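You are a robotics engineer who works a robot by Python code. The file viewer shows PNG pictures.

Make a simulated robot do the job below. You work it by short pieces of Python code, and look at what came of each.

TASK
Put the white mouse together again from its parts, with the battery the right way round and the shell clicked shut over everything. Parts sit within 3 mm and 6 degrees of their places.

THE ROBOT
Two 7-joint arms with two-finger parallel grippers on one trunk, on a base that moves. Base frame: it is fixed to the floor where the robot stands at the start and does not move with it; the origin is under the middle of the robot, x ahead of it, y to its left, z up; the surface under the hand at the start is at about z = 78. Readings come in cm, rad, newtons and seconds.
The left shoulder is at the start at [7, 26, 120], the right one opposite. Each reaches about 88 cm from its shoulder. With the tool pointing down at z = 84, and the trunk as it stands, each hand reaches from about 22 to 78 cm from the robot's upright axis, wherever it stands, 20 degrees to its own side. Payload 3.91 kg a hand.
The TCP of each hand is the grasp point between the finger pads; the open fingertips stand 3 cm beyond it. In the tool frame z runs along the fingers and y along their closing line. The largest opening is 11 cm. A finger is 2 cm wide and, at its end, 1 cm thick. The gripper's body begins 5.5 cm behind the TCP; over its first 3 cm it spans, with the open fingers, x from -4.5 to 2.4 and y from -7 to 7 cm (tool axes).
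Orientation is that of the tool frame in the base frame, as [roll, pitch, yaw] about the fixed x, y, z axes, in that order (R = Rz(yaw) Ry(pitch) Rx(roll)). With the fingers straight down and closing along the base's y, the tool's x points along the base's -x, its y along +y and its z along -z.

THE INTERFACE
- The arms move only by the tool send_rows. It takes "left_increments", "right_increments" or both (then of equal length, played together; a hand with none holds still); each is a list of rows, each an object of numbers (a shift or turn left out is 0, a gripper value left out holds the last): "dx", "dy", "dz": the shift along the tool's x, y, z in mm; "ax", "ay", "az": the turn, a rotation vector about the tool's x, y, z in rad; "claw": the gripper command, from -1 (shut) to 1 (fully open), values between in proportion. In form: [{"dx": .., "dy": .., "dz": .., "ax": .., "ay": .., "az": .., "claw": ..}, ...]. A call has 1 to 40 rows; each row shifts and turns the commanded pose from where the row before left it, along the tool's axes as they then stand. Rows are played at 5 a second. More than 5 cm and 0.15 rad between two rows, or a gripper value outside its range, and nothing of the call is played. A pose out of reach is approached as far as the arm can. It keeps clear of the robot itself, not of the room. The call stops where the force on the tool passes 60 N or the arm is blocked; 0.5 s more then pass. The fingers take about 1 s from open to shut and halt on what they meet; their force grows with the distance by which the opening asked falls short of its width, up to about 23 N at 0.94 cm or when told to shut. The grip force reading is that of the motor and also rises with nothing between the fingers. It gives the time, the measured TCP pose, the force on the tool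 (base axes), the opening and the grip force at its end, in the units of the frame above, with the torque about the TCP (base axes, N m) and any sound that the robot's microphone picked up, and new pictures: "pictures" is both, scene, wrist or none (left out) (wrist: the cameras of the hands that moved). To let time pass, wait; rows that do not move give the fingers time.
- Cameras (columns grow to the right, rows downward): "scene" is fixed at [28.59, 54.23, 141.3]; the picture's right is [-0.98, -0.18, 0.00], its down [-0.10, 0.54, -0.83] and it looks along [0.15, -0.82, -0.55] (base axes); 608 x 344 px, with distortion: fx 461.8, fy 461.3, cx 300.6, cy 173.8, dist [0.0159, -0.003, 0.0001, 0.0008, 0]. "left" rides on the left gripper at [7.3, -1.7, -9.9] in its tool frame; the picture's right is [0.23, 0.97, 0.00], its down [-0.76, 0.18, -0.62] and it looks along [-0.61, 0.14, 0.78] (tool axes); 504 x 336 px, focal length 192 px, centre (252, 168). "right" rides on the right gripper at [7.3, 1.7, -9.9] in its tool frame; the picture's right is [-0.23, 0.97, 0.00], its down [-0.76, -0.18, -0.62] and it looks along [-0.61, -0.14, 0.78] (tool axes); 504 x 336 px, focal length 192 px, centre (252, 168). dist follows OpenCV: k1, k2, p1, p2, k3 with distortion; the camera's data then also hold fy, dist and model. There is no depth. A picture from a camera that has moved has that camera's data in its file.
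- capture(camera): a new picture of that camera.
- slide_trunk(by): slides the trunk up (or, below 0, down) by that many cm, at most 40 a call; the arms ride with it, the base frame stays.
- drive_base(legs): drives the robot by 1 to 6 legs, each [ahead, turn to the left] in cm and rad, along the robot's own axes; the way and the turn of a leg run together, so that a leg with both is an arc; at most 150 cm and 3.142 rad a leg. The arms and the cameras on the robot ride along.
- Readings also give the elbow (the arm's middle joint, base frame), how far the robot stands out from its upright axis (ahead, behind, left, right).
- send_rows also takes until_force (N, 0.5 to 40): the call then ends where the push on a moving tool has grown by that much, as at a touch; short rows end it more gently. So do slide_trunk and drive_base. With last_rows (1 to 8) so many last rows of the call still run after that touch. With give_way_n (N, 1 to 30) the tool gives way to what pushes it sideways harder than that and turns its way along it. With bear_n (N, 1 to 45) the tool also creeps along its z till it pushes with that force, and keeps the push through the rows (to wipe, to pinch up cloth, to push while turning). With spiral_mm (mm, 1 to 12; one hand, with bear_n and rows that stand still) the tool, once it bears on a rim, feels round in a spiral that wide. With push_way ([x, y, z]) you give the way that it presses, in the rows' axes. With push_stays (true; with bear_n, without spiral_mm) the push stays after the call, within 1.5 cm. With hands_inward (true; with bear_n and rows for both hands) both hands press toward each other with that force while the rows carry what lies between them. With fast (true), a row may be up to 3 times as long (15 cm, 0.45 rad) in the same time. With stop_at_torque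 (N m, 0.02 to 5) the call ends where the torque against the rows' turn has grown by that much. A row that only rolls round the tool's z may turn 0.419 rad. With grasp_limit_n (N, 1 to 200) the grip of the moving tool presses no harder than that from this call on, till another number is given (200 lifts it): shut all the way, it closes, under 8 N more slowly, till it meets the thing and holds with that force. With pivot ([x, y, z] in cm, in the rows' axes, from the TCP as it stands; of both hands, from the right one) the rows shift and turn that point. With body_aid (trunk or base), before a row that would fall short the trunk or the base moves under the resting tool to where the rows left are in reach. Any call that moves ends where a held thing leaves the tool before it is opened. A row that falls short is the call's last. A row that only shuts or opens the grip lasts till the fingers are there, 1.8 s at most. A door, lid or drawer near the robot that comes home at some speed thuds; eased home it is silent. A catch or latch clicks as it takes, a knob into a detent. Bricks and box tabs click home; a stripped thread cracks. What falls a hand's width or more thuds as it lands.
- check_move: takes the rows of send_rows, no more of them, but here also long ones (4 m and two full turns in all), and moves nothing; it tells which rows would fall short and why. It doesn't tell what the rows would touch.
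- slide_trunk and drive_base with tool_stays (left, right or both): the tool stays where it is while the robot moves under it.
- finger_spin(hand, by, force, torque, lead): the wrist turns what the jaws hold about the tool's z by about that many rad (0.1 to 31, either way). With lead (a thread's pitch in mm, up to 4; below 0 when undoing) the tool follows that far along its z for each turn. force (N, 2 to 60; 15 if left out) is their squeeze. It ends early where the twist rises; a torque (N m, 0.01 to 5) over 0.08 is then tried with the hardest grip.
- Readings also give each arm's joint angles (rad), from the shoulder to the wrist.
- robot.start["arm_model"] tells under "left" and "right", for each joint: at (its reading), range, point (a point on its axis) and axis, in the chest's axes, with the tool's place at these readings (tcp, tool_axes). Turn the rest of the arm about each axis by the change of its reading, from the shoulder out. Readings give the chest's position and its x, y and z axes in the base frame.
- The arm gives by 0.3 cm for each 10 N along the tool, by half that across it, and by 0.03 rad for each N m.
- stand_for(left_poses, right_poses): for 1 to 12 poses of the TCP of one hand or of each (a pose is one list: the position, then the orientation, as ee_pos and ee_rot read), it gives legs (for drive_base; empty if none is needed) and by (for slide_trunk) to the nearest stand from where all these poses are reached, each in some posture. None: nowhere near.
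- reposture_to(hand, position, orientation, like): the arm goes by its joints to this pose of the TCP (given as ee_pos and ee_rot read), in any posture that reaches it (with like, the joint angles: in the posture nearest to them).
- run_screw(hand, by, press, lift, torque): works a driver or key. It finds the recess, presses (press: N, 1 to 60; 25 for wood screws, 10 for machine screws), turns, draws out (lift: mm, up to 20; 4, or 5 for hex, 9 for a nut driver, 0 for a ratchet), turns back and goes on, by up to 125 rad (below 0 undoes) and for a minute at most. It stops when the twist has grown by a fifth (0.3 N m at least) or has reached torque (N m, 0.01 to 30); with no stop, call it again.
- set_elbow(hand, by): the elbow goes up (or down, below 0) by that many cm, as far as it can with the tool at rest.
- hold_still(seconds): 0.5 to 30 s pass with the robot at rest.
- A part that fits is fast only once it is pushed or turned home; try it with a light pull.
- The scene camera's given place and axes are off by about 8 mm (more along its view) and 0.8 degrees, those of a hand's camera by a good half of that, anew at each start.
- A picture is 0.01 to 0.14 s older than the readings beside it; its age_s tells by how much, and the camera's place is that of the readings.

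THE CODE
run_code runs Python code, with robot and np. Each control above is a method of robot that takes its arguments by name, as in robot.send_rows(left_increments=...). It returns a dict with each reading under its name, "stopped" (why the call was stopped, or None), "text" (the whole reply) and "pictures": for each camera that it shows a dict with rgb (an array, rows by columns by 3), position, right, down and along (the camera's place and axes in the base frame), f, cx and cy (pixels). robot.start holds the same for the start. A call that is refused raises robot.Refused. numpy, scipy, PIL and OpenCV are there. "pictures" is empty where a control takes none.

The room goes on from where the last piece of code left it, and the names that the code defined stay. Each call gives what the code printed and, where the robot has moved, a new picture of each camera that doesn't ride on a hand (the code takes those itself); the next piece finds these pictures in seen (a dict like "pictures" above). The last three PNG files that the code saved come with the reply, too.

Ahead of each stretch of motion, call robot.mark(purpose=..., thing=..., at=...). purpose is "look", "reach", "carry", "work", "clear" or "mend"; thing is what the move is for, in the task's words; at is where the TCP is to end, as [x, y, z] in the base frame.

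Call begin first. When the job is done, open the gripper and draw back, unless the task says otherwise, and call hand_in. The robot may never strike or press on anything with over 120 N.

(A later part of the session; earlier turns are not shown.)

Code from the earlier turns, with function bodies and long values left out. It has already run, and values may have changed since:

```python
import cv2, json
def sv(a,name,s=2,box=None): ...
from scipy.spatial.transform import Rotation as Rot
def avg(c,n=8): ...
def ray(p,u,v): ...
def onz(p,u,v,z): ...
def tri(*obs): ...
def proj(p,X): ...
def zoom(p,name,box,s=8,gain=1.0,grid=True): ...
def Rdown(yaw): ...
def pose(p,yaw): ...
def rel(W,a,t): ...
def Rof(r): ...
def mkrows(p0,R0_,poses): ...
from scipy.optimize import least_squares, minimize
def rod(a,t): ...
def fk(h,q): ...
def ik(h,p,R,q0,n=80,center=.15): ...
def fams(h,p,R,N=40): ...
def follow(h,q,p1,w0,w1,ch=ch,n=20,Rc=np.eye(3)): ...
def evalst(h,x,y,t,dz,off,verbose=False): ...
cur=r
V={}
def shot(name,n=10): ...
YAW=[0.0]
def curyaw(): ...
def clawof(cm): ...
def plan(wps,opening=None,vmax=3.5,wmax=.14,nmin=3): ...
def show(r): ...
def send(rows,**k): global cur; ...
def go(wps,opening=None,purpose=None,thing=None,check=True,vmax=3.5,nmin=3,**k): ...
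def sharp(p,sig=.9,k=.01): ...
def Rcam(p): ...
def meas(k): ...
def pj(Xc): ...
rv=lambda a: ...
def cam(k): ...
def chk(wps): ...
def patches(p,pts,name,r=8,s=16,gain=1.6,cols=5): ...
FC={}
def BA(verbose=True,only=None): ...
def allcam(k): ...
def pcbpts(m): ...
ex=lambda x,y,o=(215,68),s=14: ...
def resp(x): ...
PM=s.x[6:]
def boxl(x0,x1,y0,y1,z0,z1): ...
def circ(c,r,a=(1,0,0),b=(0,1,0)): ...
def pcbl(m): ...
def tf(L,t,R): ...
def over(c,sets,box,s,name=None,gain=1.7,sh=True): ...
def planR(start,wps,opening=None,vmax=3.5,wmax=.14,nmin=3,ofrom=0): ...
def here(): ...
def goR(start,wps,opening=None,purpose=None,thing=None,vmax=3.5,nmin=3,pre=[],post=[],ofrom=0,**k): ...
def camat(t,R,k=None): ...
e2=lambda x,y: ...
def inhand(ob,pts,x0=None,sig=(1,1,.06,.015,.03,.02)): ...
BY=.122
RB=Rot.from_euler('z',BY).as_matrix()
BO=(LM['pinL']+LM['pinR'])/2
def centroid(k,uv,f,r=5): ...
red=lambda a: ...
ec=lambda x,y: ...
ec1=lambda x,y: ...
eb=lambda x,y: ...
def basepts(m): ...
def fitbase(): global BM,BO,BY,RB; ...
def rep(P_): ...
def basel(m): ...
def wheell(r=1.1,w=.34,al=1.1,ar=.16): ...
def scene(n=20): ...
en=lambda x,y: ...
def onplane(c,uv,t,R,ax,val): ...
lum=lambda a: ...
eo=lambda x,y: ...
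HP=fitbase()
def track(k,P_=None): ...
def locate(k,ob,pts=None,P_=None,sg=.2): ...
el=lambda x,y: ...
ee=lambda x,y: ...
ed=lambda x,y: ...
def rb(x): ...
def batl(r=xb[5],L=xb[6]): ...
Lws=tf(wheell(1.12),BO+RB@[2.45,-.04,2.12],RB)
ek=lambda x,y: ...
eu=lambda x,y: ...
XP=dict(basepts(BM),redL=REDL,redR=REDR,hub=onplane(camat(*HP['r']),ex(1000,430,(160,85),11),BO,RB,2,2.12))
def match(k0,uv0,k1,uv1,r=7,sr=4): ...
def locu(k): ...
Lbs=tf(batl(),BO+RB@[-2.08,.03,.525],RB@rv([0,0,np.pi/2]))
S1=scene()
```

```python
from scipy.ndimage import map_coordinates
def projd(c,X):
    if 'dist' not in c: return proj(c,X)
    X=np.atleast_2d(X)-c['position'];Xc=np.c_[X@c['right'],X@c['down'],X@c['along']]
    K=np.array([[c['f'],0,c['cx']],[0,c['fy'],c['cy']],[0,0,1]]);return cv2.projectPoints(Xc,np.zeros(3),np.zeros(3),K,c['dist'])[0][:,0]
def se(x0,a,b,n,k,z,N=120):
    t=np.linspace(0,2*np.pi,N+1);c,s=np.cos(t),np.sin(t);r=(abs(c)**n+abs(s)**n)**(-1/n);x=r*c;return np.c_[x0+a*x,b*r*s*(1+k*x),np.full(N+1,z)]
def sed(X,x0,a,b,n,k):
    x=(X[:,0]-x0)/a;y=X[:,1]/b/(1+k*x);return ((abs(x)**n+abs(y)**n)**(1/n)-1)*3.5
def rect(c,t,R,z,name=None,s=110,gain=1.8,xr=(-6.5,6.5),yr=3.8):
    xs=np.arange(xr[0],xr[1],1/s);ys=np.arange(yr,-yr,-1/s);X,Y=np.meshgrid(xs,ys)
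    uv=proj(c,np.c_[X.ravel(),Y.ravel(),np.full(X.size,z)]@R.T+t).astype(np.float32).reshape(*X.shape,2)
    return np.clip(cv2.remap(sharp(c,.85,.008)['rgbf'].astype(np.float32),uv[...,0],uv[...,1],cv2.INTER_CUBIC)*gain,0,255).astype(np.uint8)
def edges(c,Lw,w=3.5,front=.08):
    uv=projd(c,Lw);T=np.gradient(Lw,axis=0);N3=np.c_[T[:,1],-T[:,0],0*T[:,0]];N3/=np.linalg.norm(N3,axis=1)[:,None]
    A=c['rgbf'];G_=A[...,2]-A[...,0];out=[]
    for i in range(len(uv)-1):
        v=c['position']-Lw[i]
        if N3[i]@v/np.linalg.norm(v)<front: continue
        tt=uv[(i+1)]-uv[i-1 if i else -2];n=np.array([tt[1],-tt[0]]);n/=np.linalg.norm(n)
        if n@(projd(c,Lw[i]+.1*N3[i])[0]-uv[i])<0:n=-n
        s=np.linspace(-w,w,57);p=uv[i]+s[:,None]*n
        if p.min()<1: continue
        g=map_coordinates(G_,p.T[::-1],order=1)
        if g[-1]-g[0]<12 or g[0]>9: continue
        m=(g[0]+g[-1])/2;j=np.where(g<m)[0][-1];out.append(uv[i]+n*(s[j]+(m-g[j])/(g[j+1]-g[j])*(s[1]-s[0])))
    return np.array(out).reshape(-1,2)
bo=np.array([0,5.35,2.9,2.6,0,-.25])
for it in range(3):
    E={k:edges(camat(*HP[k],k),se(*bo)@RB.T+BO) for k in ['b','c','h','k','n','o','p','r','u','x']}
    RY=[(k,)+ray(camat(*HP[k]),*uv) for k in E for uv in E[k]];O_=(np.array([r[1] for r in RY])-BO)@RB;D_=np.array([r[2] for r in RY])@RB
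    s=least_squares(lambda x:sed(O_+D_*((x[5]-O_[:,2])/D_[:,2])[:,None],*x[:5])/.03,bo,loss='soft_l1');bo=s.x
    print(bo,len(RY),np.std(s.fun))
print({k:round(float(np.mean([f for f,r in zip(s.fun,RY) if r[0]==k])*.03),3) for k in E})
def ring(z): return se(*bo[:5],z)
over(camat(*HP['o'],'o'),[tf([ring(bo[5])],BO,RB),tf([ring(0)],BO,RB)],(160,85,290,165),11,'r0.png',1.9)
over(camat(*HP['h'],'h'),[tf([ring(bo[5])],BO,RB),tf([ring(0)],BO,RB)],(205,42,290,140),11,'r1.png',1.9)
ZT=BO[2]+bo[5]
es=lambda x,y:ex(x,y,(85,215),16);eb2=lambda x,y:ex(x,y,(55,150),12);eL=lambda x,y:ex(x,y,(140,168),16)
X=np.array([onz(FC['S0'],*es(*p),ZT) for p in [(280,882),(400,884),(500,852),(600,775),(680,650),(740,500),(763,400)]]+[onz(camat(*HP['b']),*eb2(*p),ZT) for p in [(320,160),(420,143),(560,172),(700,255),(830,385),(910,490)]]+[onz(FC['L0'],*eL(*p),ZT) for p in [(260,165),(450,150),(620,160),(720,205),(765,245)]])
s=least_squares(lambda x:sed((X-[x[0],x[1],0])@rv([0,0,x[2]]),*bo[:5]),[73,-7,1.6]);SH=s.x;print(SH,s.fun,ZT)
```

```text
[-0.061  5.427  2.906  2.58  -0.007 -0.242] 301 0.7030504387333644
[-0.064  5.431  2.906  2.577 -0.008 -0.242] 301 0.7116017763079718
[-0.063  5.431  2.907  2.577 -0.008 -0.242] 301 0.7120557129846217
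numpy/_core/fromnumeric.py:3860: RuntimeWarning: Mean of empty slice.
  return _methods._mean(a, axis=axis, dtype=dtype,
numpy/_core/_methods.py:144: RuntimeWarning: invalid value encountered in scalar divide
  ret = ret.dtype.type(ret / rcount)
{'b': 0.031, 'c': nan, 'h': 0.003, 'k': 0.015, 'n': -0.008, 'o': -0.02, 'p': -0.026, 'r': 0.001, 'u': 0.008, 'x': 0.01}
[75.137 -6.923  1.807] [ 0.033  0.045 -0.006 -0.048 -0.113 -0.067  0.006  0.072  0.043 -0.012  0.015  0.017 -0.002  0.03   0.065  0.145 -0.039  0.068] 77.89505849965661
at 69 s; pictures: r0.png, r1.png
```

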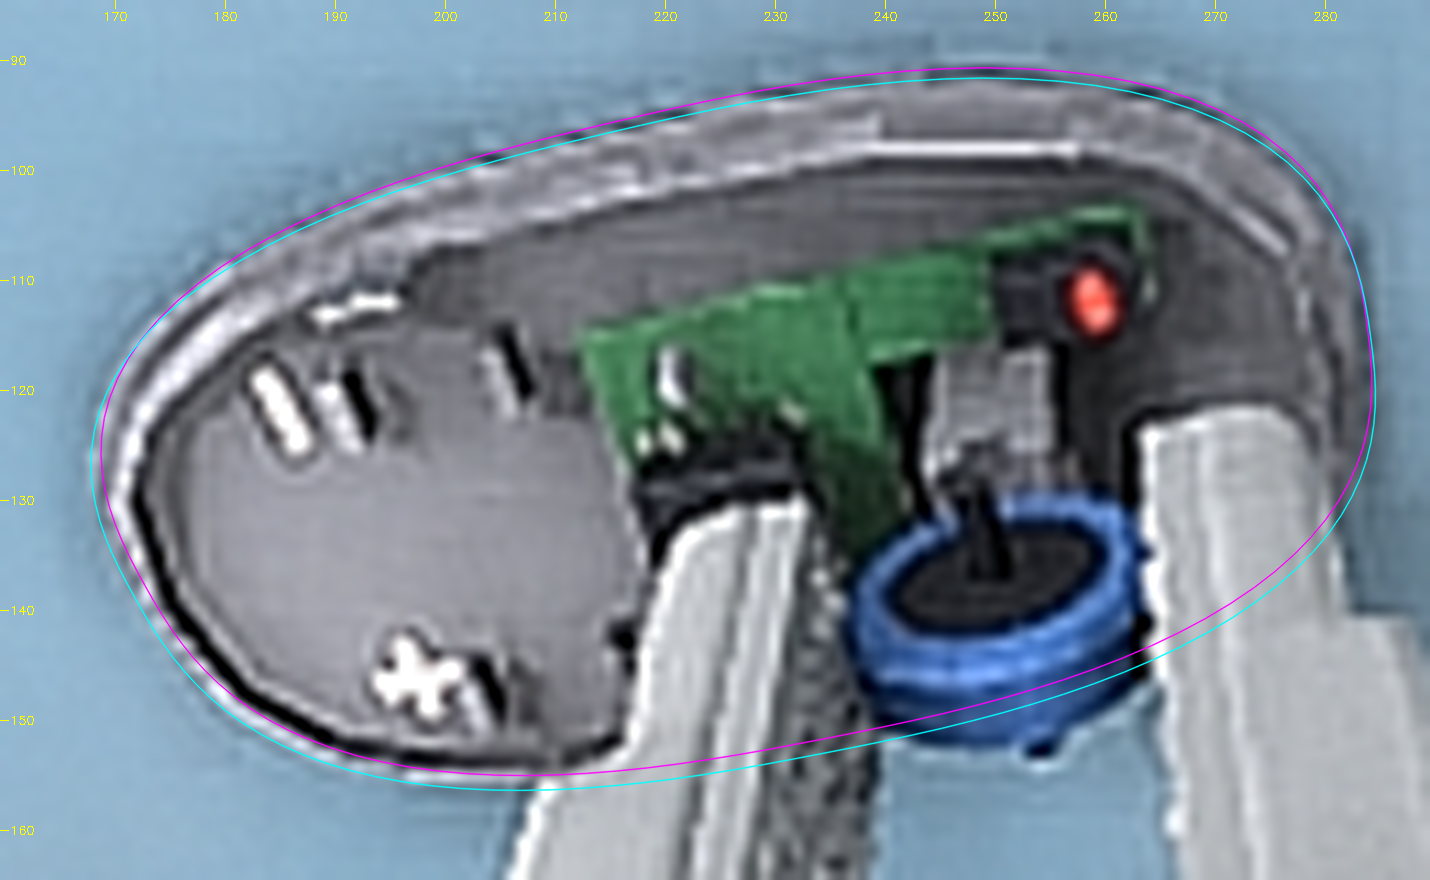

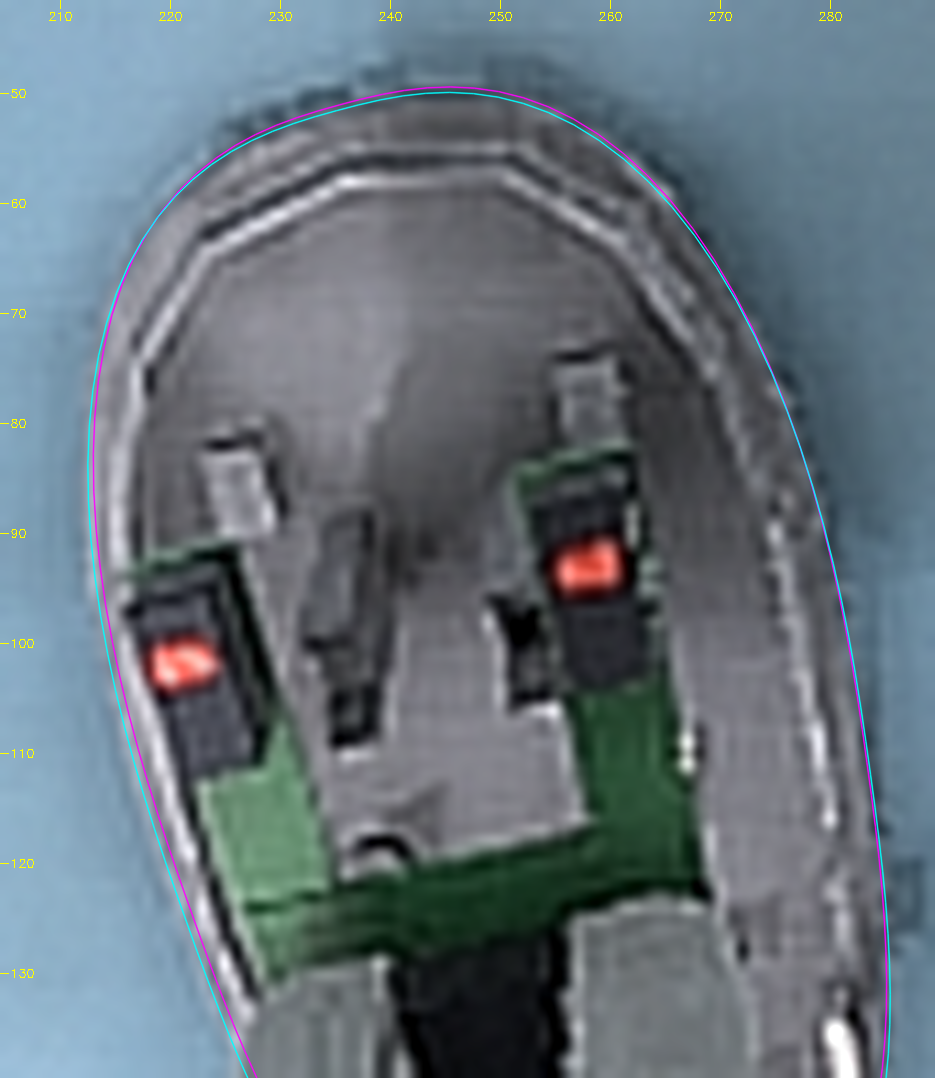

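```python
Rs=Rdown(np.pi+SH[2]);Gs=np.array([SH[0],SH[1],ZT+3.2]);s0=HP['y']
wps=[(s0[0]+[0,0,2.8],s0[1]),(s0[0]+[3,2.5,4.8],s0[1]),(Gs+[-1.5,-1.2,5.5],Rs),(Gs+[0,0,3.8],Rs)]
print(robot.check_move(right_increments=planR(s0,wps+[(Gs+[.5,0,-.3],Rs)]))['text'])
c=np.array(cur['chest position']);Rc=np.array(cur['chest axes']).T
print(follow('right',np.array(cur['right_joint angles']),Gs,4.83,np.pi+SH[2],ch=c,Rc=Rc,n=8))
```

```text
right hand would fall short: row 10, 11 (row 10: joint 3 at its end (1 is at the shoulder); short by 0.7 cm and 0.0 rad; another posture of the arm reaches the last pose; with body_aid the robot looks for a place from which the rows are in reach)
(array([ 1.442,  0.729,  2.566,  0.44 ,  0.779,  0.861, -0.945]), np.float64(0.2720104580904355), np.float64(0.0), (np.float64(0.2720104580904355), np.float64(0.0)))
at 69 s; pictures: scene
```

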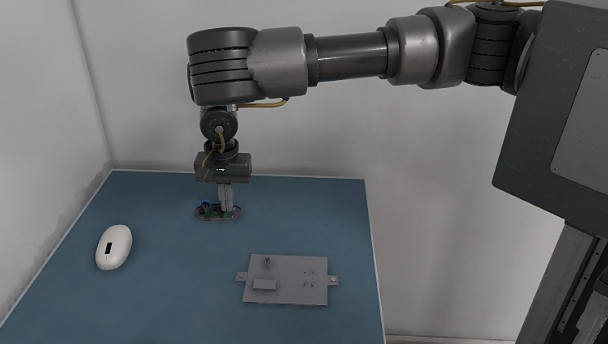

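```python
for dz,fw in [(-6,0),(-10,0),(-14,0),(0,6),(0,9)]:
    cc=c+[0,0,dz]+Rc@[fw,0,0]
    q,e,mg,wo=follow('right',np.array(cur['right_joint angles']),Gs,4.83,np.pi+SH[2],ch=cc,Rc=Rc,n=8)
    q2,e2_,mg2,wo2=follow('right',q,BO+[0,0,8],np.pi+SH[2],3.26,ch=cc,Rc=Rc,n=8)
    print(dz,fw,q,round(e,3),round(mg,2),Rc@fk('right',q)[2][3]+cc,'|',q2,round(e2_,3),round(mg2,2),Rc@fk('right',q2)[2][3]+cc)
```

```text
-6 0 [ 1.604  0.694  2.516  0.556  0.943  0.793 -0.842] 0.0 0.05 [ 49.78  -10.564 112.879] | [2.027 0.518 2.036 1.76  0.819 0.267 0.07 ] 0.0 0.53 [ 46.831  -7.06  127.083]
-10 0 [ 1.716  0.669  2.422  0.637  0.987  0.795 -0.838] 0.0 0.14 [ 49.645  -9.846 112.272] | [2.135 0.487 1.982 1.788 0.8   0.347 0.047] 0.0 0.58 [ 45.43   -7.388 126.587]
-14 0 [ 1.826  0.649  2.379  0.707  0.986  0.837 -0.867] 0.0 0.19 [ 49.278  -9.539 111.566] | [2.228 0.451 1.925 1.801 0.797 0.43  0.039] 0.0 0.64 [ 43.818  -7.599 125.641]
0 6 [ 1.498  0.604  2.214  0.784  1.079  0.367 -0.834] 0.0 0.35 [ 52.823  -3.345 116.448] | [ 1.897  0.635  2.089  1.812  0.822  0.1   -0.059] 0.0 0.48 [ 52.62   -5.335 128.252]
0 9 [ 1.538  0.571  2.179  0.979  1.05   0.292 -0.971] 0.0 0.39 [ 54.487   0.247 117.686] | [ 1.939  0.692  2.073  1.862  0.789  0.079 -0.156] 0.0 0.49 [ 54.681  -5.346 128.922]
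at 69 s; pictures: none, as the robot has not moved
```

```python
robot.mark(purpose='clear',thing='battery',at=[57.0,-22.25,86.3])
send([dict(dz=-4),dict(dz=-10),dict(dz=-13),dict(dz=-10,claw=clawof(9)),dict(dz=-4)])
shot('z',30);HP['z']=locate('z',track('z'))
over(camat(*HP['z'],'z'),[tf(basel(BM),BO,RB),Lbs,tf(pcbl(PM),BO+[0,0,.44],RB),Lws],(205,70,330,145),12,'r0.png',1.7)
S1=scene();over(S1,[tf(pcbl(PM),BO+[0,0,.44],RB),Lbs,Lws],(190,192,246,226),24,'r1.png',2.2,False);
robot.mark(purpose='reach',thing='shell',at=[62,-16,86.3])
cur=robot.drive_base(legs=[[8,0]]);show(cur);print(cur['chest position'])
shot('A',30);zoom(V['A'],'r2.png',(0,0,504,240),3,1.4,False);
```

```text
pos [56.98, -22.17, 86.39] rot [3.139, 0.003, 1.693] yaw 4.835 F [-0.3, 0.6, -0.9] T [0.02, -0.04, 0.0] open 9.06 0.1 q [1.648, 0.447, 1.923, 1.745, 1.178, 0.0, -1.4] stopped None
  | time: 70.4
  | right joints allow a turn about the tool's z of: [4.712, -1.571]
locate z [-0.017 -0.001 -0.023 -0.     0.    -0.001] 2.5
pos [61.78, -16.09, 86.34] rot [3.137, 0.003, 1.693] yaw 4.835 F [0.1, -0.4, -0.1] T [-0.01, -0.02, 0.0] open 9.06 0.0 q [1.648, 0.447, 1.923, 1.745, 1.176, 0.0, -1.4] stopped None
  | time: 72.2
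[-7.44, 0.12, 120.41]
at 72 s; pictures: scene, r0.png, r1.png, r2.png
```

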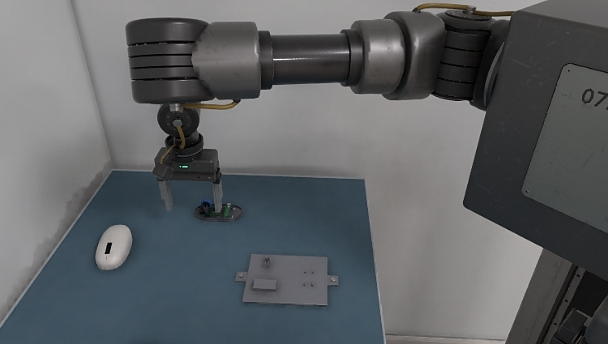

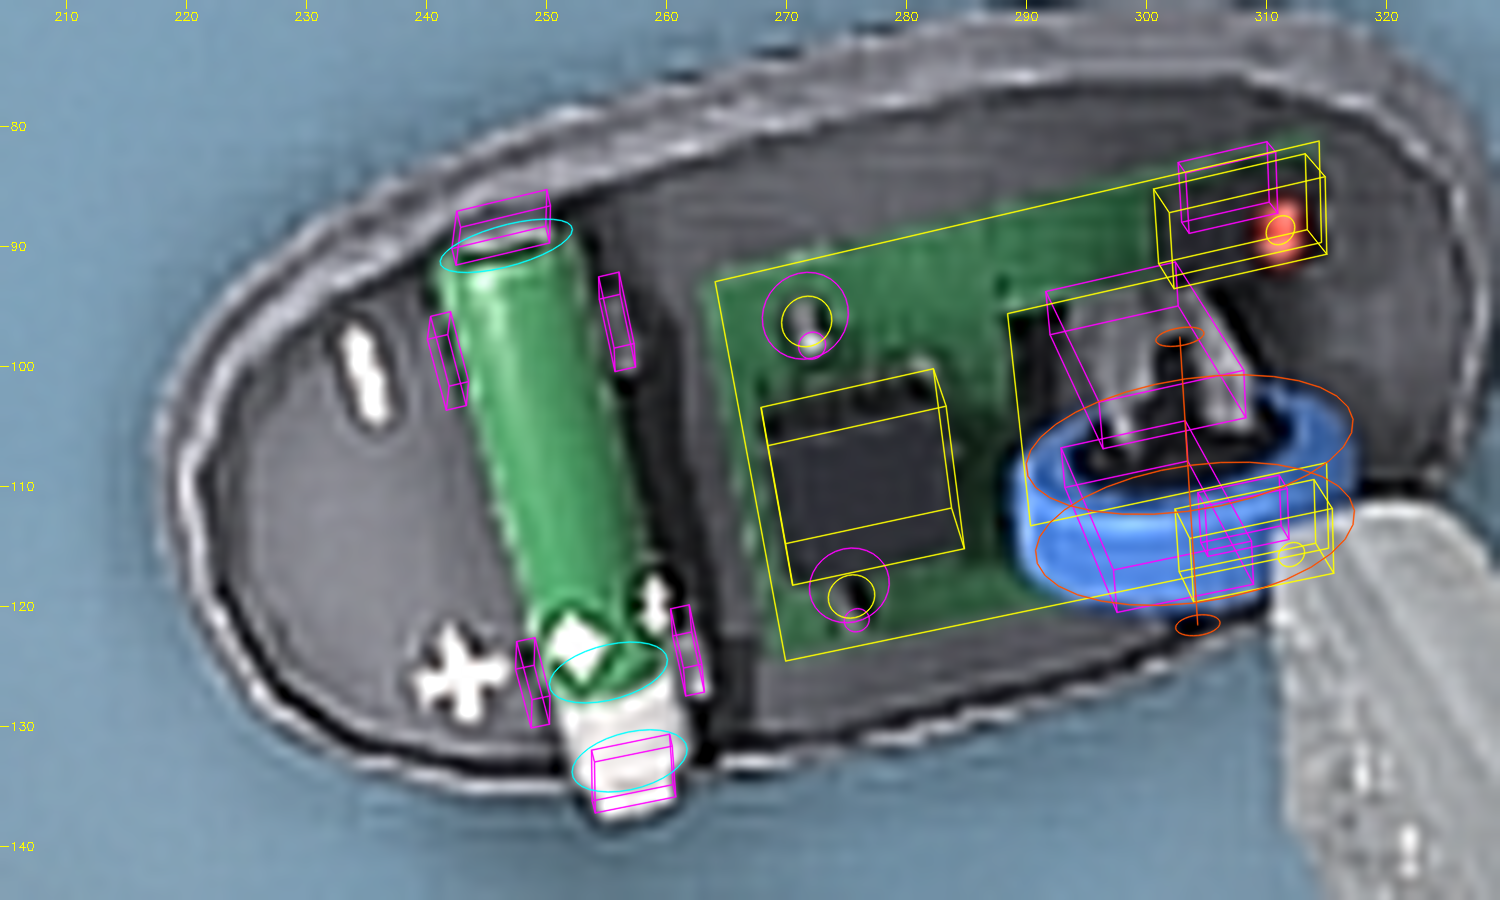

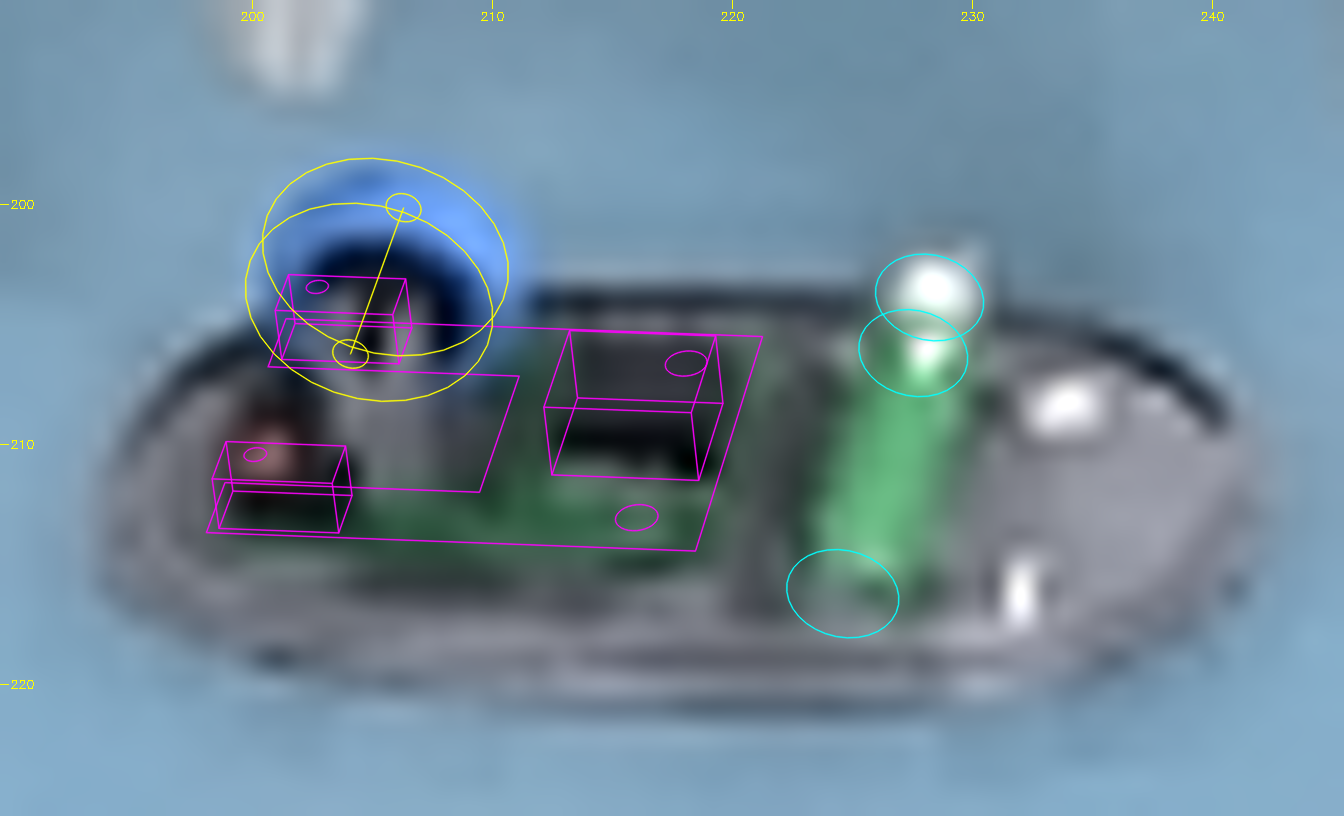

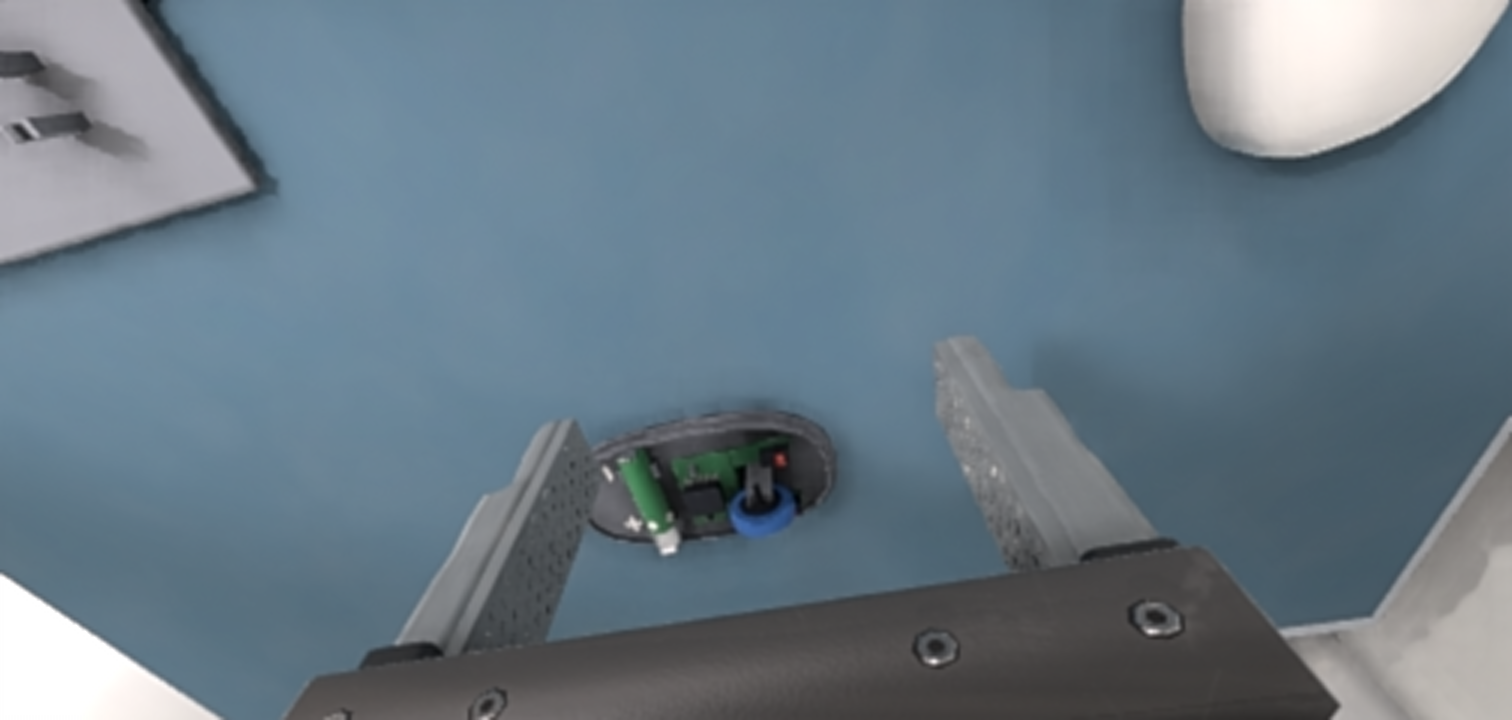

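```python
HP['A']=locate('A',dict(redL=centroid('A',(260,153),red),plus=centroid('A',(211,174),lum,4)),XP)
YAW[0]=4.95
goR(HP['A'],[(Gs+[-2,-1.4,5.0],Rs),(Gs+[0,0,3.3],Rs)],purpose='reach',thing='shell',opening=8.2,post=[dict(dz=0)])
shot('B',30);PB=meas('B');print(PB[0])
RS=rv([0,0,SH[2]]);OS=np.array([SH[0],SH[1],ZT])
over(camat(*PB,'B'),[tf([ring(0)],OS,RS)],(180,35,330,195),8,'r0.png',1.2);
```

```text
locate A [ 0.055  0.04   0.018  0.    -0.    -0.001] 1.0
pos [75.3, -6.78, 84.19] rot [-3.141, 0.004, 1.808] yaw 4.950 F [1.0, 0.3, -1.3] T [0.01, -0.02, 0.01] open 8.21 0.0 q [1.59, 0.548, 2.1, 0.984, 1.114, 0.304, -0.932] stopped None
  | time: 74.0
  | right joints allow a turn about the tool's z of: [4.363, -2.269]
[75.169 -6.726 84.169]
at 74 s; pictures: scene, r0.png
```

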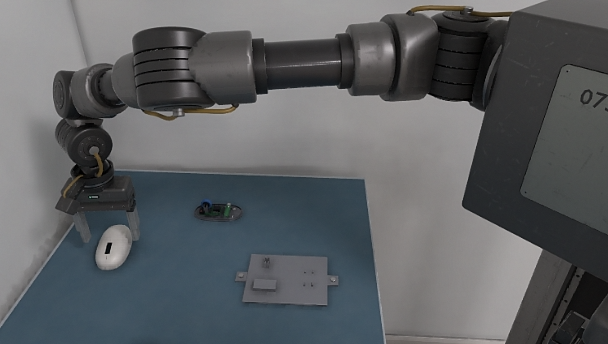

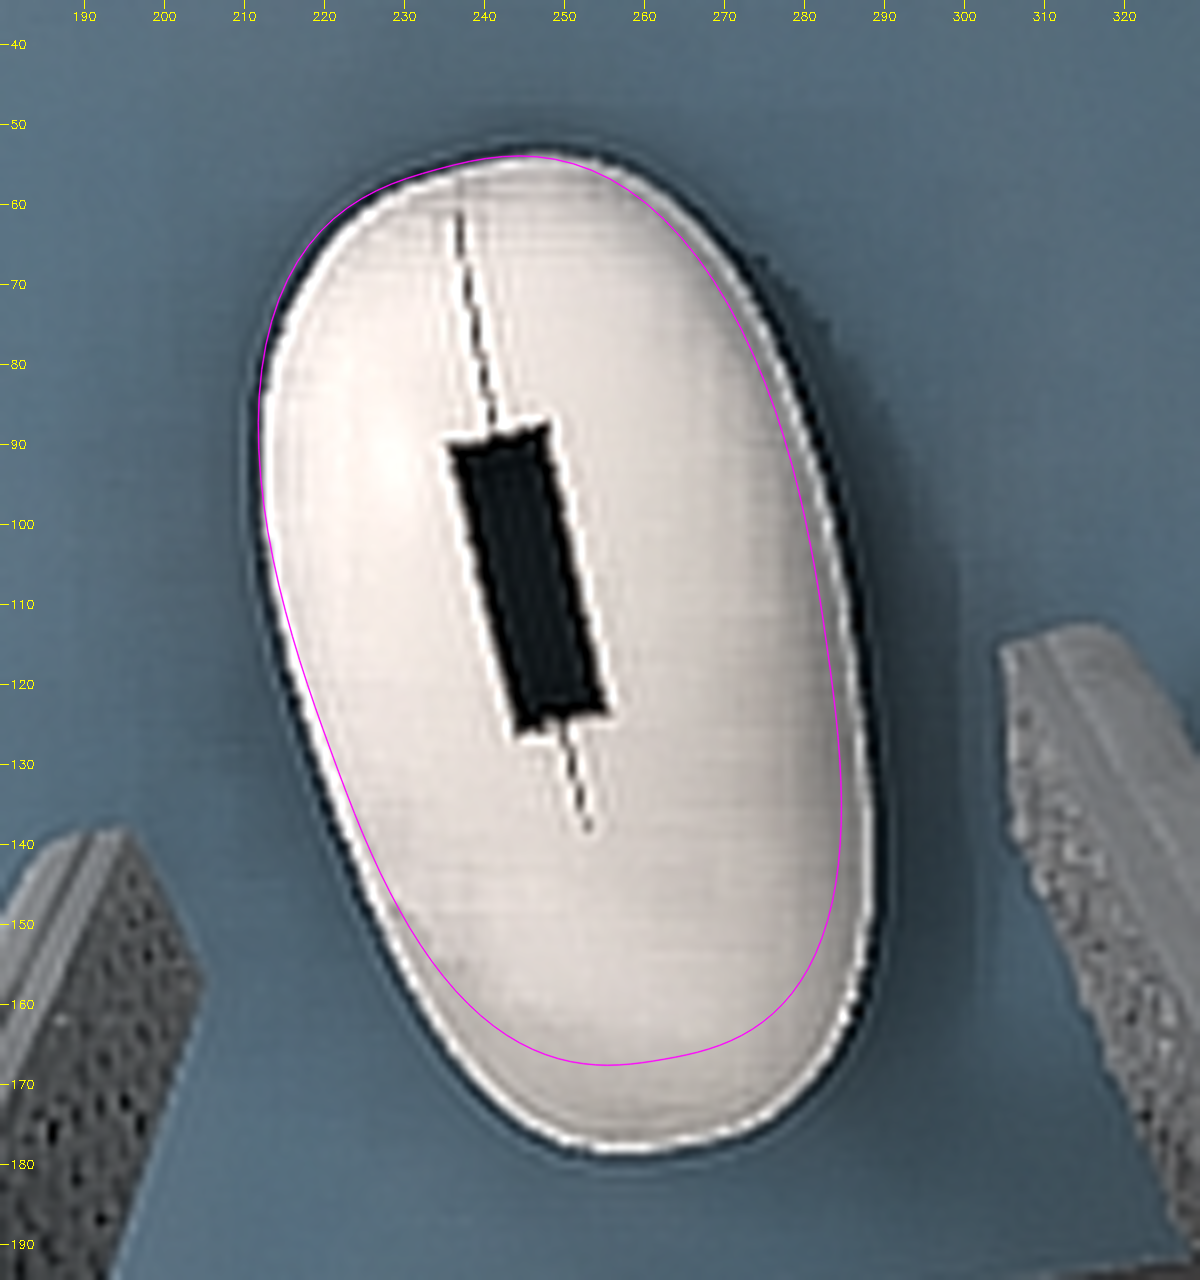

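```python
def contour(c,box,thr=None):
    a=c['rgbf'][box[1]:box[3],box[0]:box[2],0].astype(np.float32);up=8
    A=cv2.resize(a,None,fx=up,fy=up,interpolation=cv2.INTER_CUBIC)
    cs,_=cv2.findContours((A>thr).astype(np.uint8),cv2.RETR_EXTERNAL,cv2.CHAIN_APPROX_NONE);k=max(cs,key=cv2.contourArea)[:,0].astype(float)
    out=[];n=len(k);Gs_=cv2.GaussianBlur(A,(0,0),3)
    for i in range(0,n,20):
        t=k[(i+14)%n]-k[i-14];nn=np.array([t[1],-t[0]])/np.linalg.norm(t)
        if nn@(k[i]-k.mean(0))<0: nn=-nn
        s=np.arange(-12,13.);g=-np.gradient(map_coordinates(Gs_,(k[i]+s[:,None]*nn).T[::-1],order=1,mode='nearest'));w=np.clip(g-.6*g.max(),0,None)
        if w.sum()>0: out.append((k[i]+nn*(w@s)/w.sum()+.5)/up-.5+box[:2])
    return np.array(out)
TH=np.linspace(0,2*np.pi,180,endpoint=False);DIR=np.c_[np.cos(TH),np.sin(TH)]
def dome(m):
    a,b,n,h0,H,mm=m;L=[se(0,a,b,n,0,0,96)]
    for ph in np.linspace(0,1.5,14):
        c_,s_=np.cos(ph),np.sin(ph);r=(c_**mm+s_**mm)**(-1/mm);L.append(se(0,a*r*c_,b*r*c_,n,0,h0+(H-h0)*r*s_,96))
    return L
def sild(c,X,pts): return (pts@DIR.T-(projd(c,X)@DIR.T).max(0)).max(1)
eB=lambda x,y:ex(x,y,(180,35),8)
CT={'B':contour(V['B'],(207,45,297,186),115),'S0':contour(FC['S0'],(88,218,140,276),95)}
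cb_=contour(V['b'],(62,155,135,222),95);CT['b']=cb_[(cb_[:,0]-114)*24+(cb_[:,1]-216)*17<-110]
SL={'B':[eB(445,443),eB(551,422),eB(610,713),eB(516,738)],'S0':[es(395,622),es(313,627),es(360,440),es(438,440)]}
def slotp(m): x1,x0,w,z1,z0=m;return np.array([(x1,w,z1),(x1,-w,z1),(x0,-w,z0),(x0,w,z0)])
def rs(x):
    R=rv([0,0,x[2]]);O=np.array([x[0],x[1],ZT]);X=np.vstack(dome(x[3:9]))@R.T+O;y=x[14:].reshape(3,3)
    cs={'B':camat(PB[0]+y[0],PB[1]),'S0':dict(FC['S0'],position=FC['S0']['position']+y[1]),'b':camat(HP['b'][0]+y[2],HP['b'][1])}
    o=[sild(cs[k],X,CT[k])/.3 for k in CT]+[(projd(cs[k],slotp(x[9:14])@R.T+O)-SL[k]).ravel()/.2 for k in SL]
    return np.r_[np.concatenate(o),(y/np.array([[.08],[.15],[.08]])).ravel(),(x[3:6]-[5.4,2.88,2.6])/[.1,.1,.2]]
s=least_squares(rs,np.r_[SH,5.4,2.88,2.6,.6,3.1,2.6,3.7,1.2,.45,2.6,3,np.zeros(9)],loss='soft_l1');xs=s.x
print(s.cost,len(s.fun),xs,np.sqrt(np.diag(np.linalg.inv(s.jac.T@s.jac))))
HP['B']=(PB[0]+xs[14:17],PB[1]);OS=np.array([xs[0],xs[1],ZT]);RS=rv([0,0,xs[2]])
shl=lambda:dome(xs[3:9])[:1]+[np.vstack([slotp(xs[9:14])]*2)]
over(camat(*HP['B'],'B'),[tf(dome(xs[3:9])[::2]+shl(),OS,RS)],(190,40,315,190),8,'r0.png',1.2)
print('shell in tool',(OS-HP['B'][0])@HP['B'][1],Rot.from_matrix(HP['B'][1].T@RS@Rdown(np.pi)).as_rotvec())
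```

```text
704.4344505875976 267 [75.307 -6.926  1.801  5.389  2.793  2.748  0.947  2.913  3.584  3.747  1.264  0.46   2.495  3.165 -0.063  0.025  0.022  0.159  0.071 -0.016  0.019 -0.049
 -0.019] [0.079 0.072 0.002 0.028 0.017 0.024 0.15  0.096 0.292 0.031 0.038 0.01  0.053 0.064 0.079 0.07  0.047 0.113 0.11  0.11  0.071 0.084 0.068]
shell in tool [-0.239  0.134  6.297] [0.001 0.004 0.006]
at 74 s; pictures: r0.png
```

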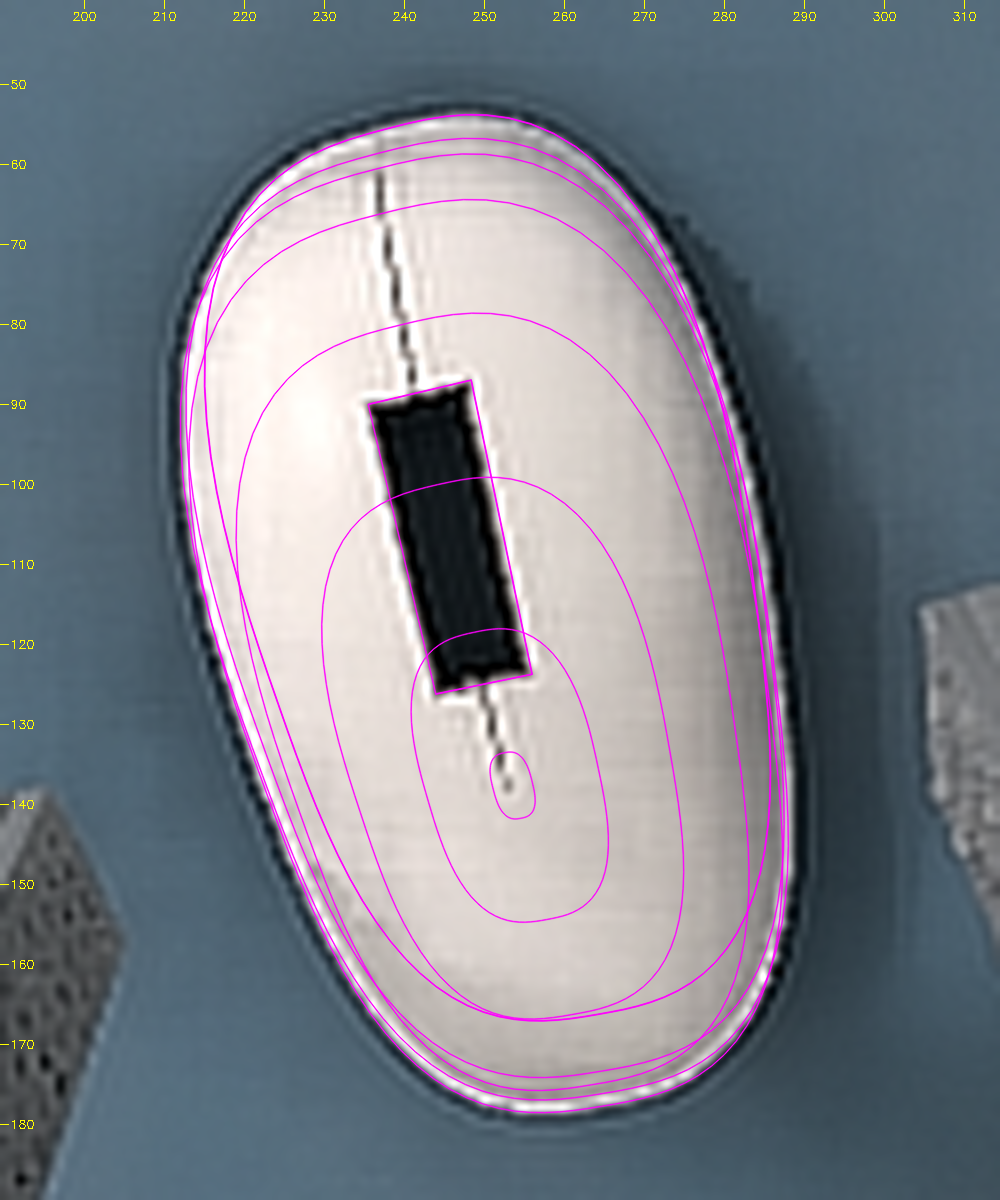

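```python
robot.mark(purpose='reach',thing='shell',at=[75.3,-6.93,81.2])
send([dict(dx=-2.3*a,dy=1.0*a,az=.005*a,dz=30*b,claw=clawof(7.2)) for a,b in zip([.3,.4,.3,0,0,0],[.1,.23,.28,.23,.11,.05])]+[dict(dz=0),dict(claw=-1)],grasp_limit_n=14)
shot('C',30);PC=meas('C');print(PC[0])
over(camat(*PC,'C'),[tf(shl(),OS,RS)],(190,55,315,215),8,'r0.png',1.2);
```

```text
pos [75.47, -7.03, 81.23] rot [-3.141, 0.004, 1.808] yaw 4.950 F [-0.5, -0.6, 0.7] T [0.01, 0.0, 0.05] open 5.76 13.1 q [1.517, 0.579, 2.159, 0.901, 1.086, 0.3, -0.902] stopped None
  | time: 76.5
  | right joints allow a turn about the tool's z of: [4.189, -2.443]
[75.423 -6.956 81.189]
at 77 s; pictures: scene, r0.png
```

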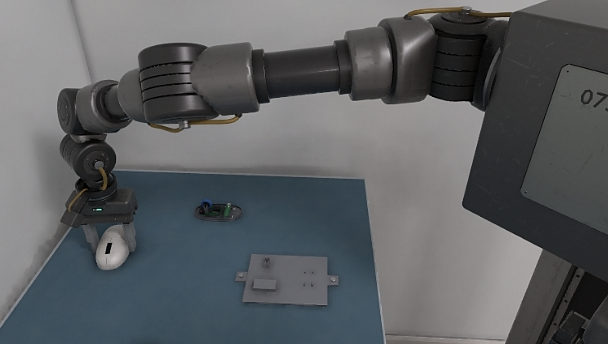

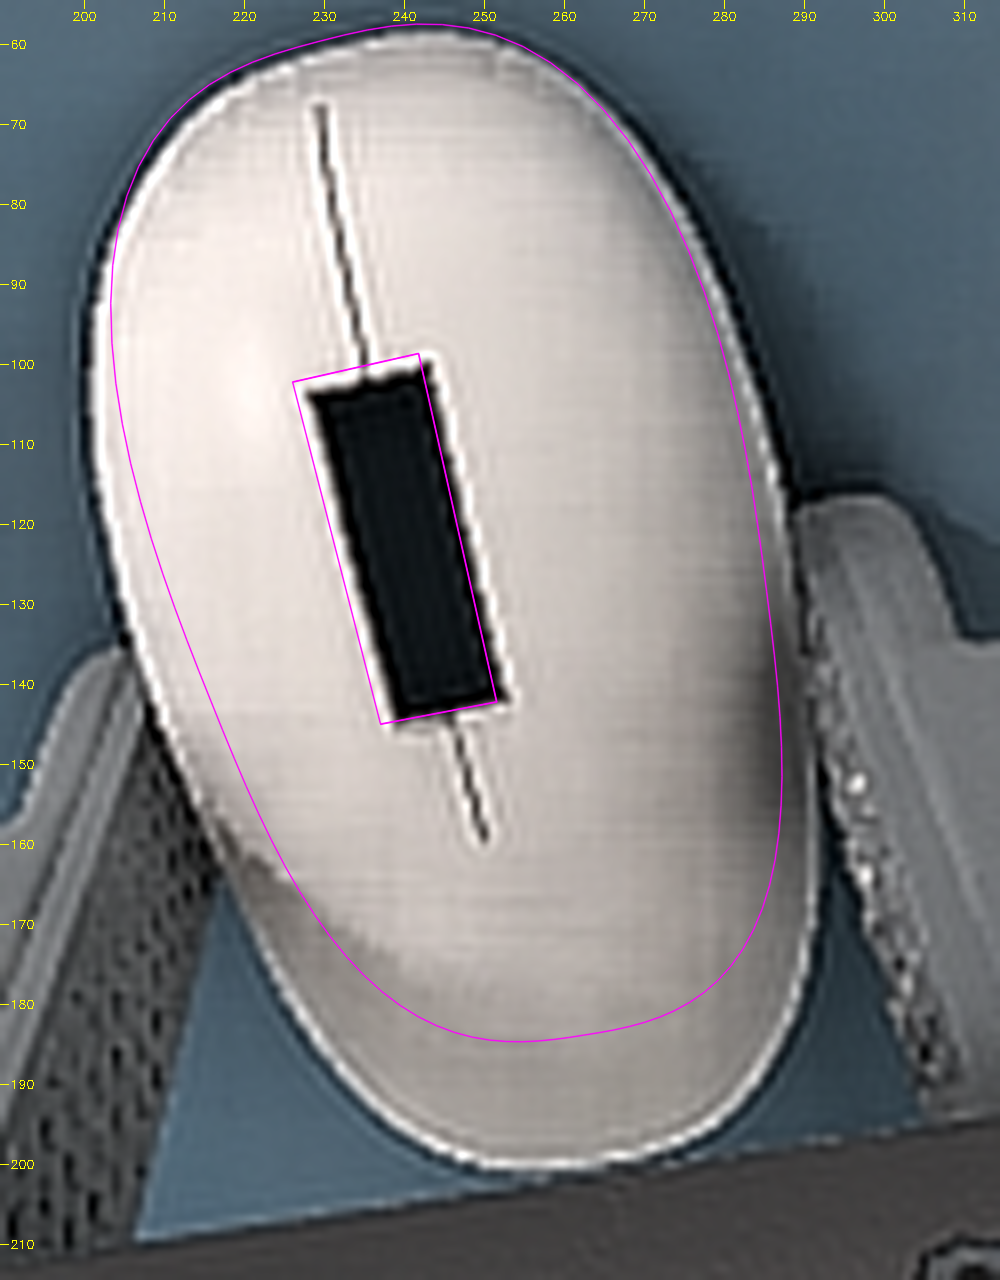

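```python
Rt=Rdown(np.pi+BY);ts=np.array([-.02,0,3.3]);tgt=BO+RB@[bo[0],0,3.9]-Rt@ts;YAW[0]=3.26
PC=(OS-PC[1]@ts,PC[1])
goR(PC,[(PC[0]+[0,0,1.6],PC[1]),(PC[0]+[-2.5,-2,4.6],Rdown(4.72)),(tgt+[2.2,1.8,.9],Rdown(3.43)),(tgt,Rt)],purpose='carry',thing='shell',vmax=2.5,post=[dict(dz=0)])
shot('D',30);PD=meas('D');print(PD[0],tgt)
over(camat(*PD,'D'),[tf(tf(shl(),ts,Rdown(np.pi).T),*PD),tf([ring(bo[5])],BO,RB)],(190,35,315,215),7,'r0.png',1.3);
S1=scene();over(S1,[tf(tf(shl(),ts,Rdown(np.pi).T),*PD),tf([ring(bo[5])],BO,RB)],(184,170,250,226),18,'r1.png',1.5,False);
```

```text
pos [59.19, -22.14, 85.3] rot [-3.139, 0.003, 0.112] yaw 3.254 F [-0.1, 1.0, -0.2] T [0.01, 0.0, -0.01] open 5.76 12.9 q [1.848, 0.66, 2.061, 1.827, 0.883, 0.063, -0.089] stopped None
  | time: 80.1
  | right joints allow a turn about the tool's z of: [3.316, -2.967]
[ 59.152 -22.137  85.32 ] [ 59.023 -21.991  85.337]
at 80 s; pictures: scene, r0.png, r1.png
```

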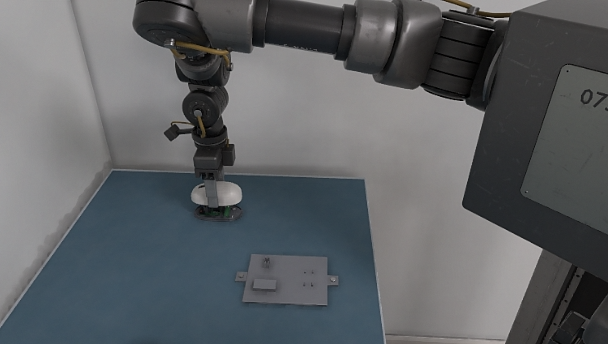

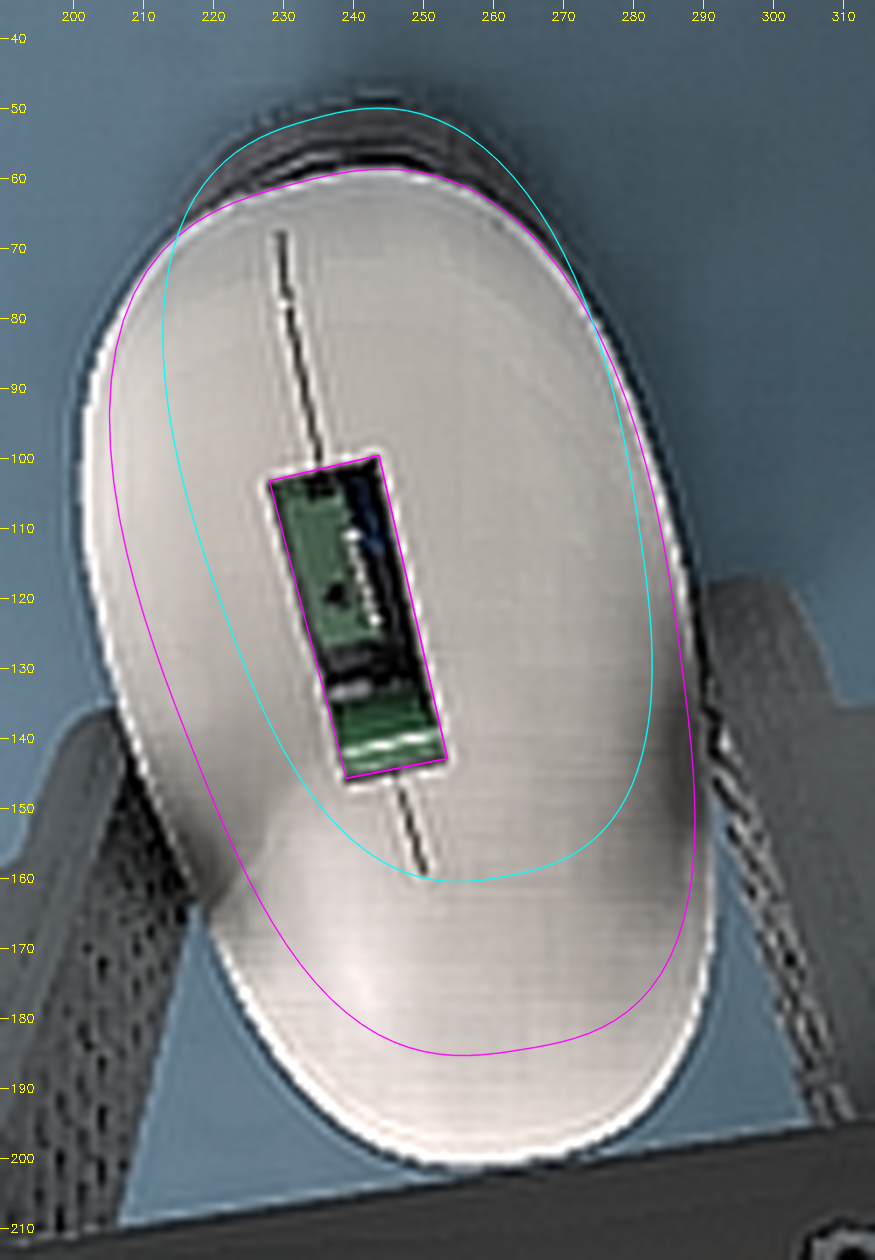

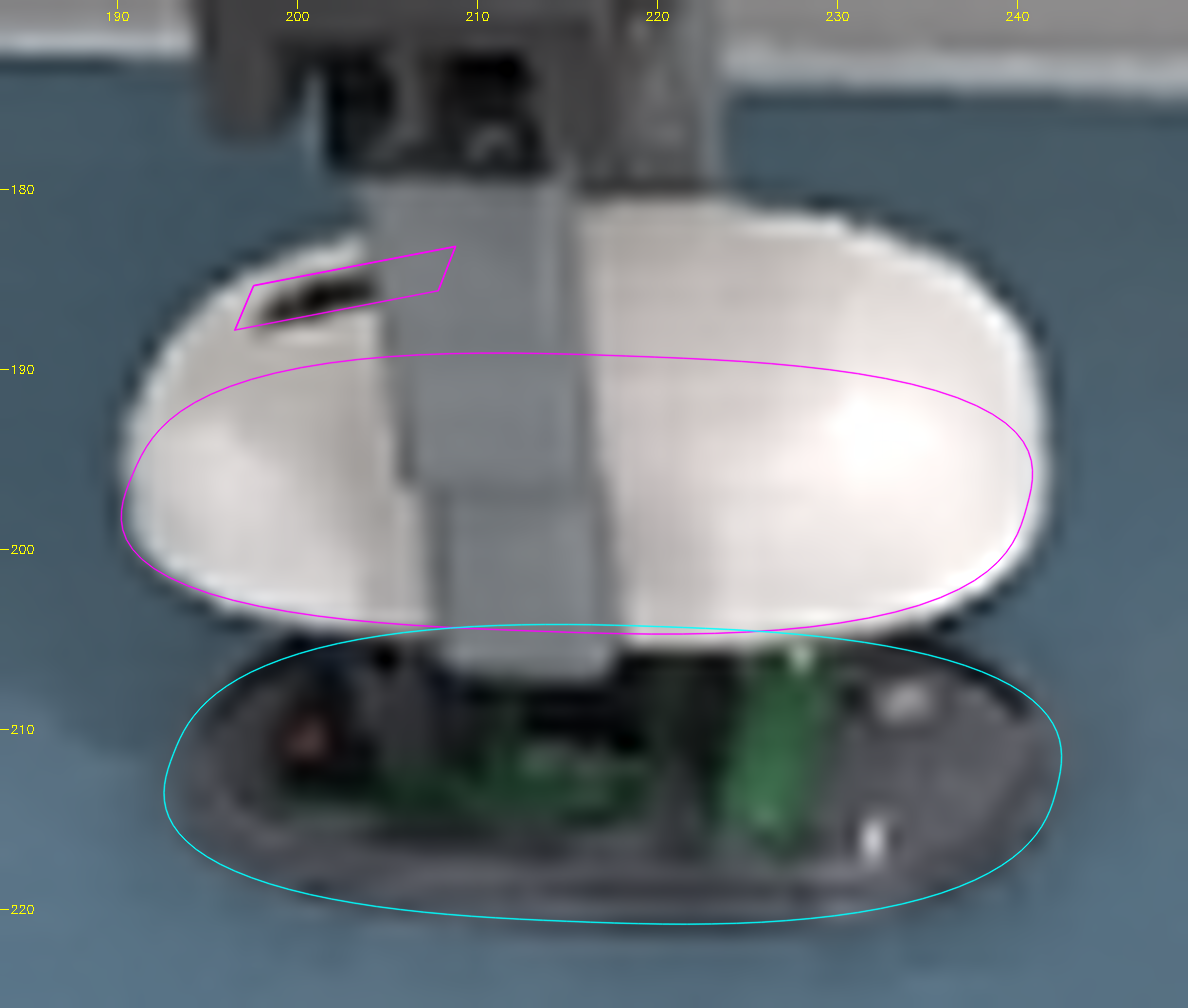

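```python
XP['holeL']=onplane(camat(*HP['k']),ek(482,877),BO,RB,2,.5)
ch_=camat(*HP['h']);lip=[ex(x,y,(205,42),16) for x,y in [(203,530),(300,365),(497,262),(735,260),(905,352)]]
LIP=np.array([onplane(ch_,uv,BO,RB,2,.35) for uv in lip]);print(LIP,XP['holeL'])
zoom(sharp(V['D'],.85,.008),'r0.png',(220,95,262,150),18,2.0)
over(camat(*PD,'D'),[tf([LIP],BO,RB),tf([ring(bo[5])],BO,RB)],(205,40,280,80),18,'r1.png',2.8);
zoom(sharp(V['D'],.85,.008),'r2.png',(205,40,280,80),18,2.8);
```

```text
[[ 4.236  1.74   0.35 ]
 [ 4.811  1.056  0.35 ]
 [ 5.011  0.038  0.35 ]
 [ 4.772 -1.029  0.35 ]
 [ 4.226 -1.715  0.35 ]] [0.039 1.16  0.5  ]
at 80 s; pictures: r0.png, r1.png, r2.png
```

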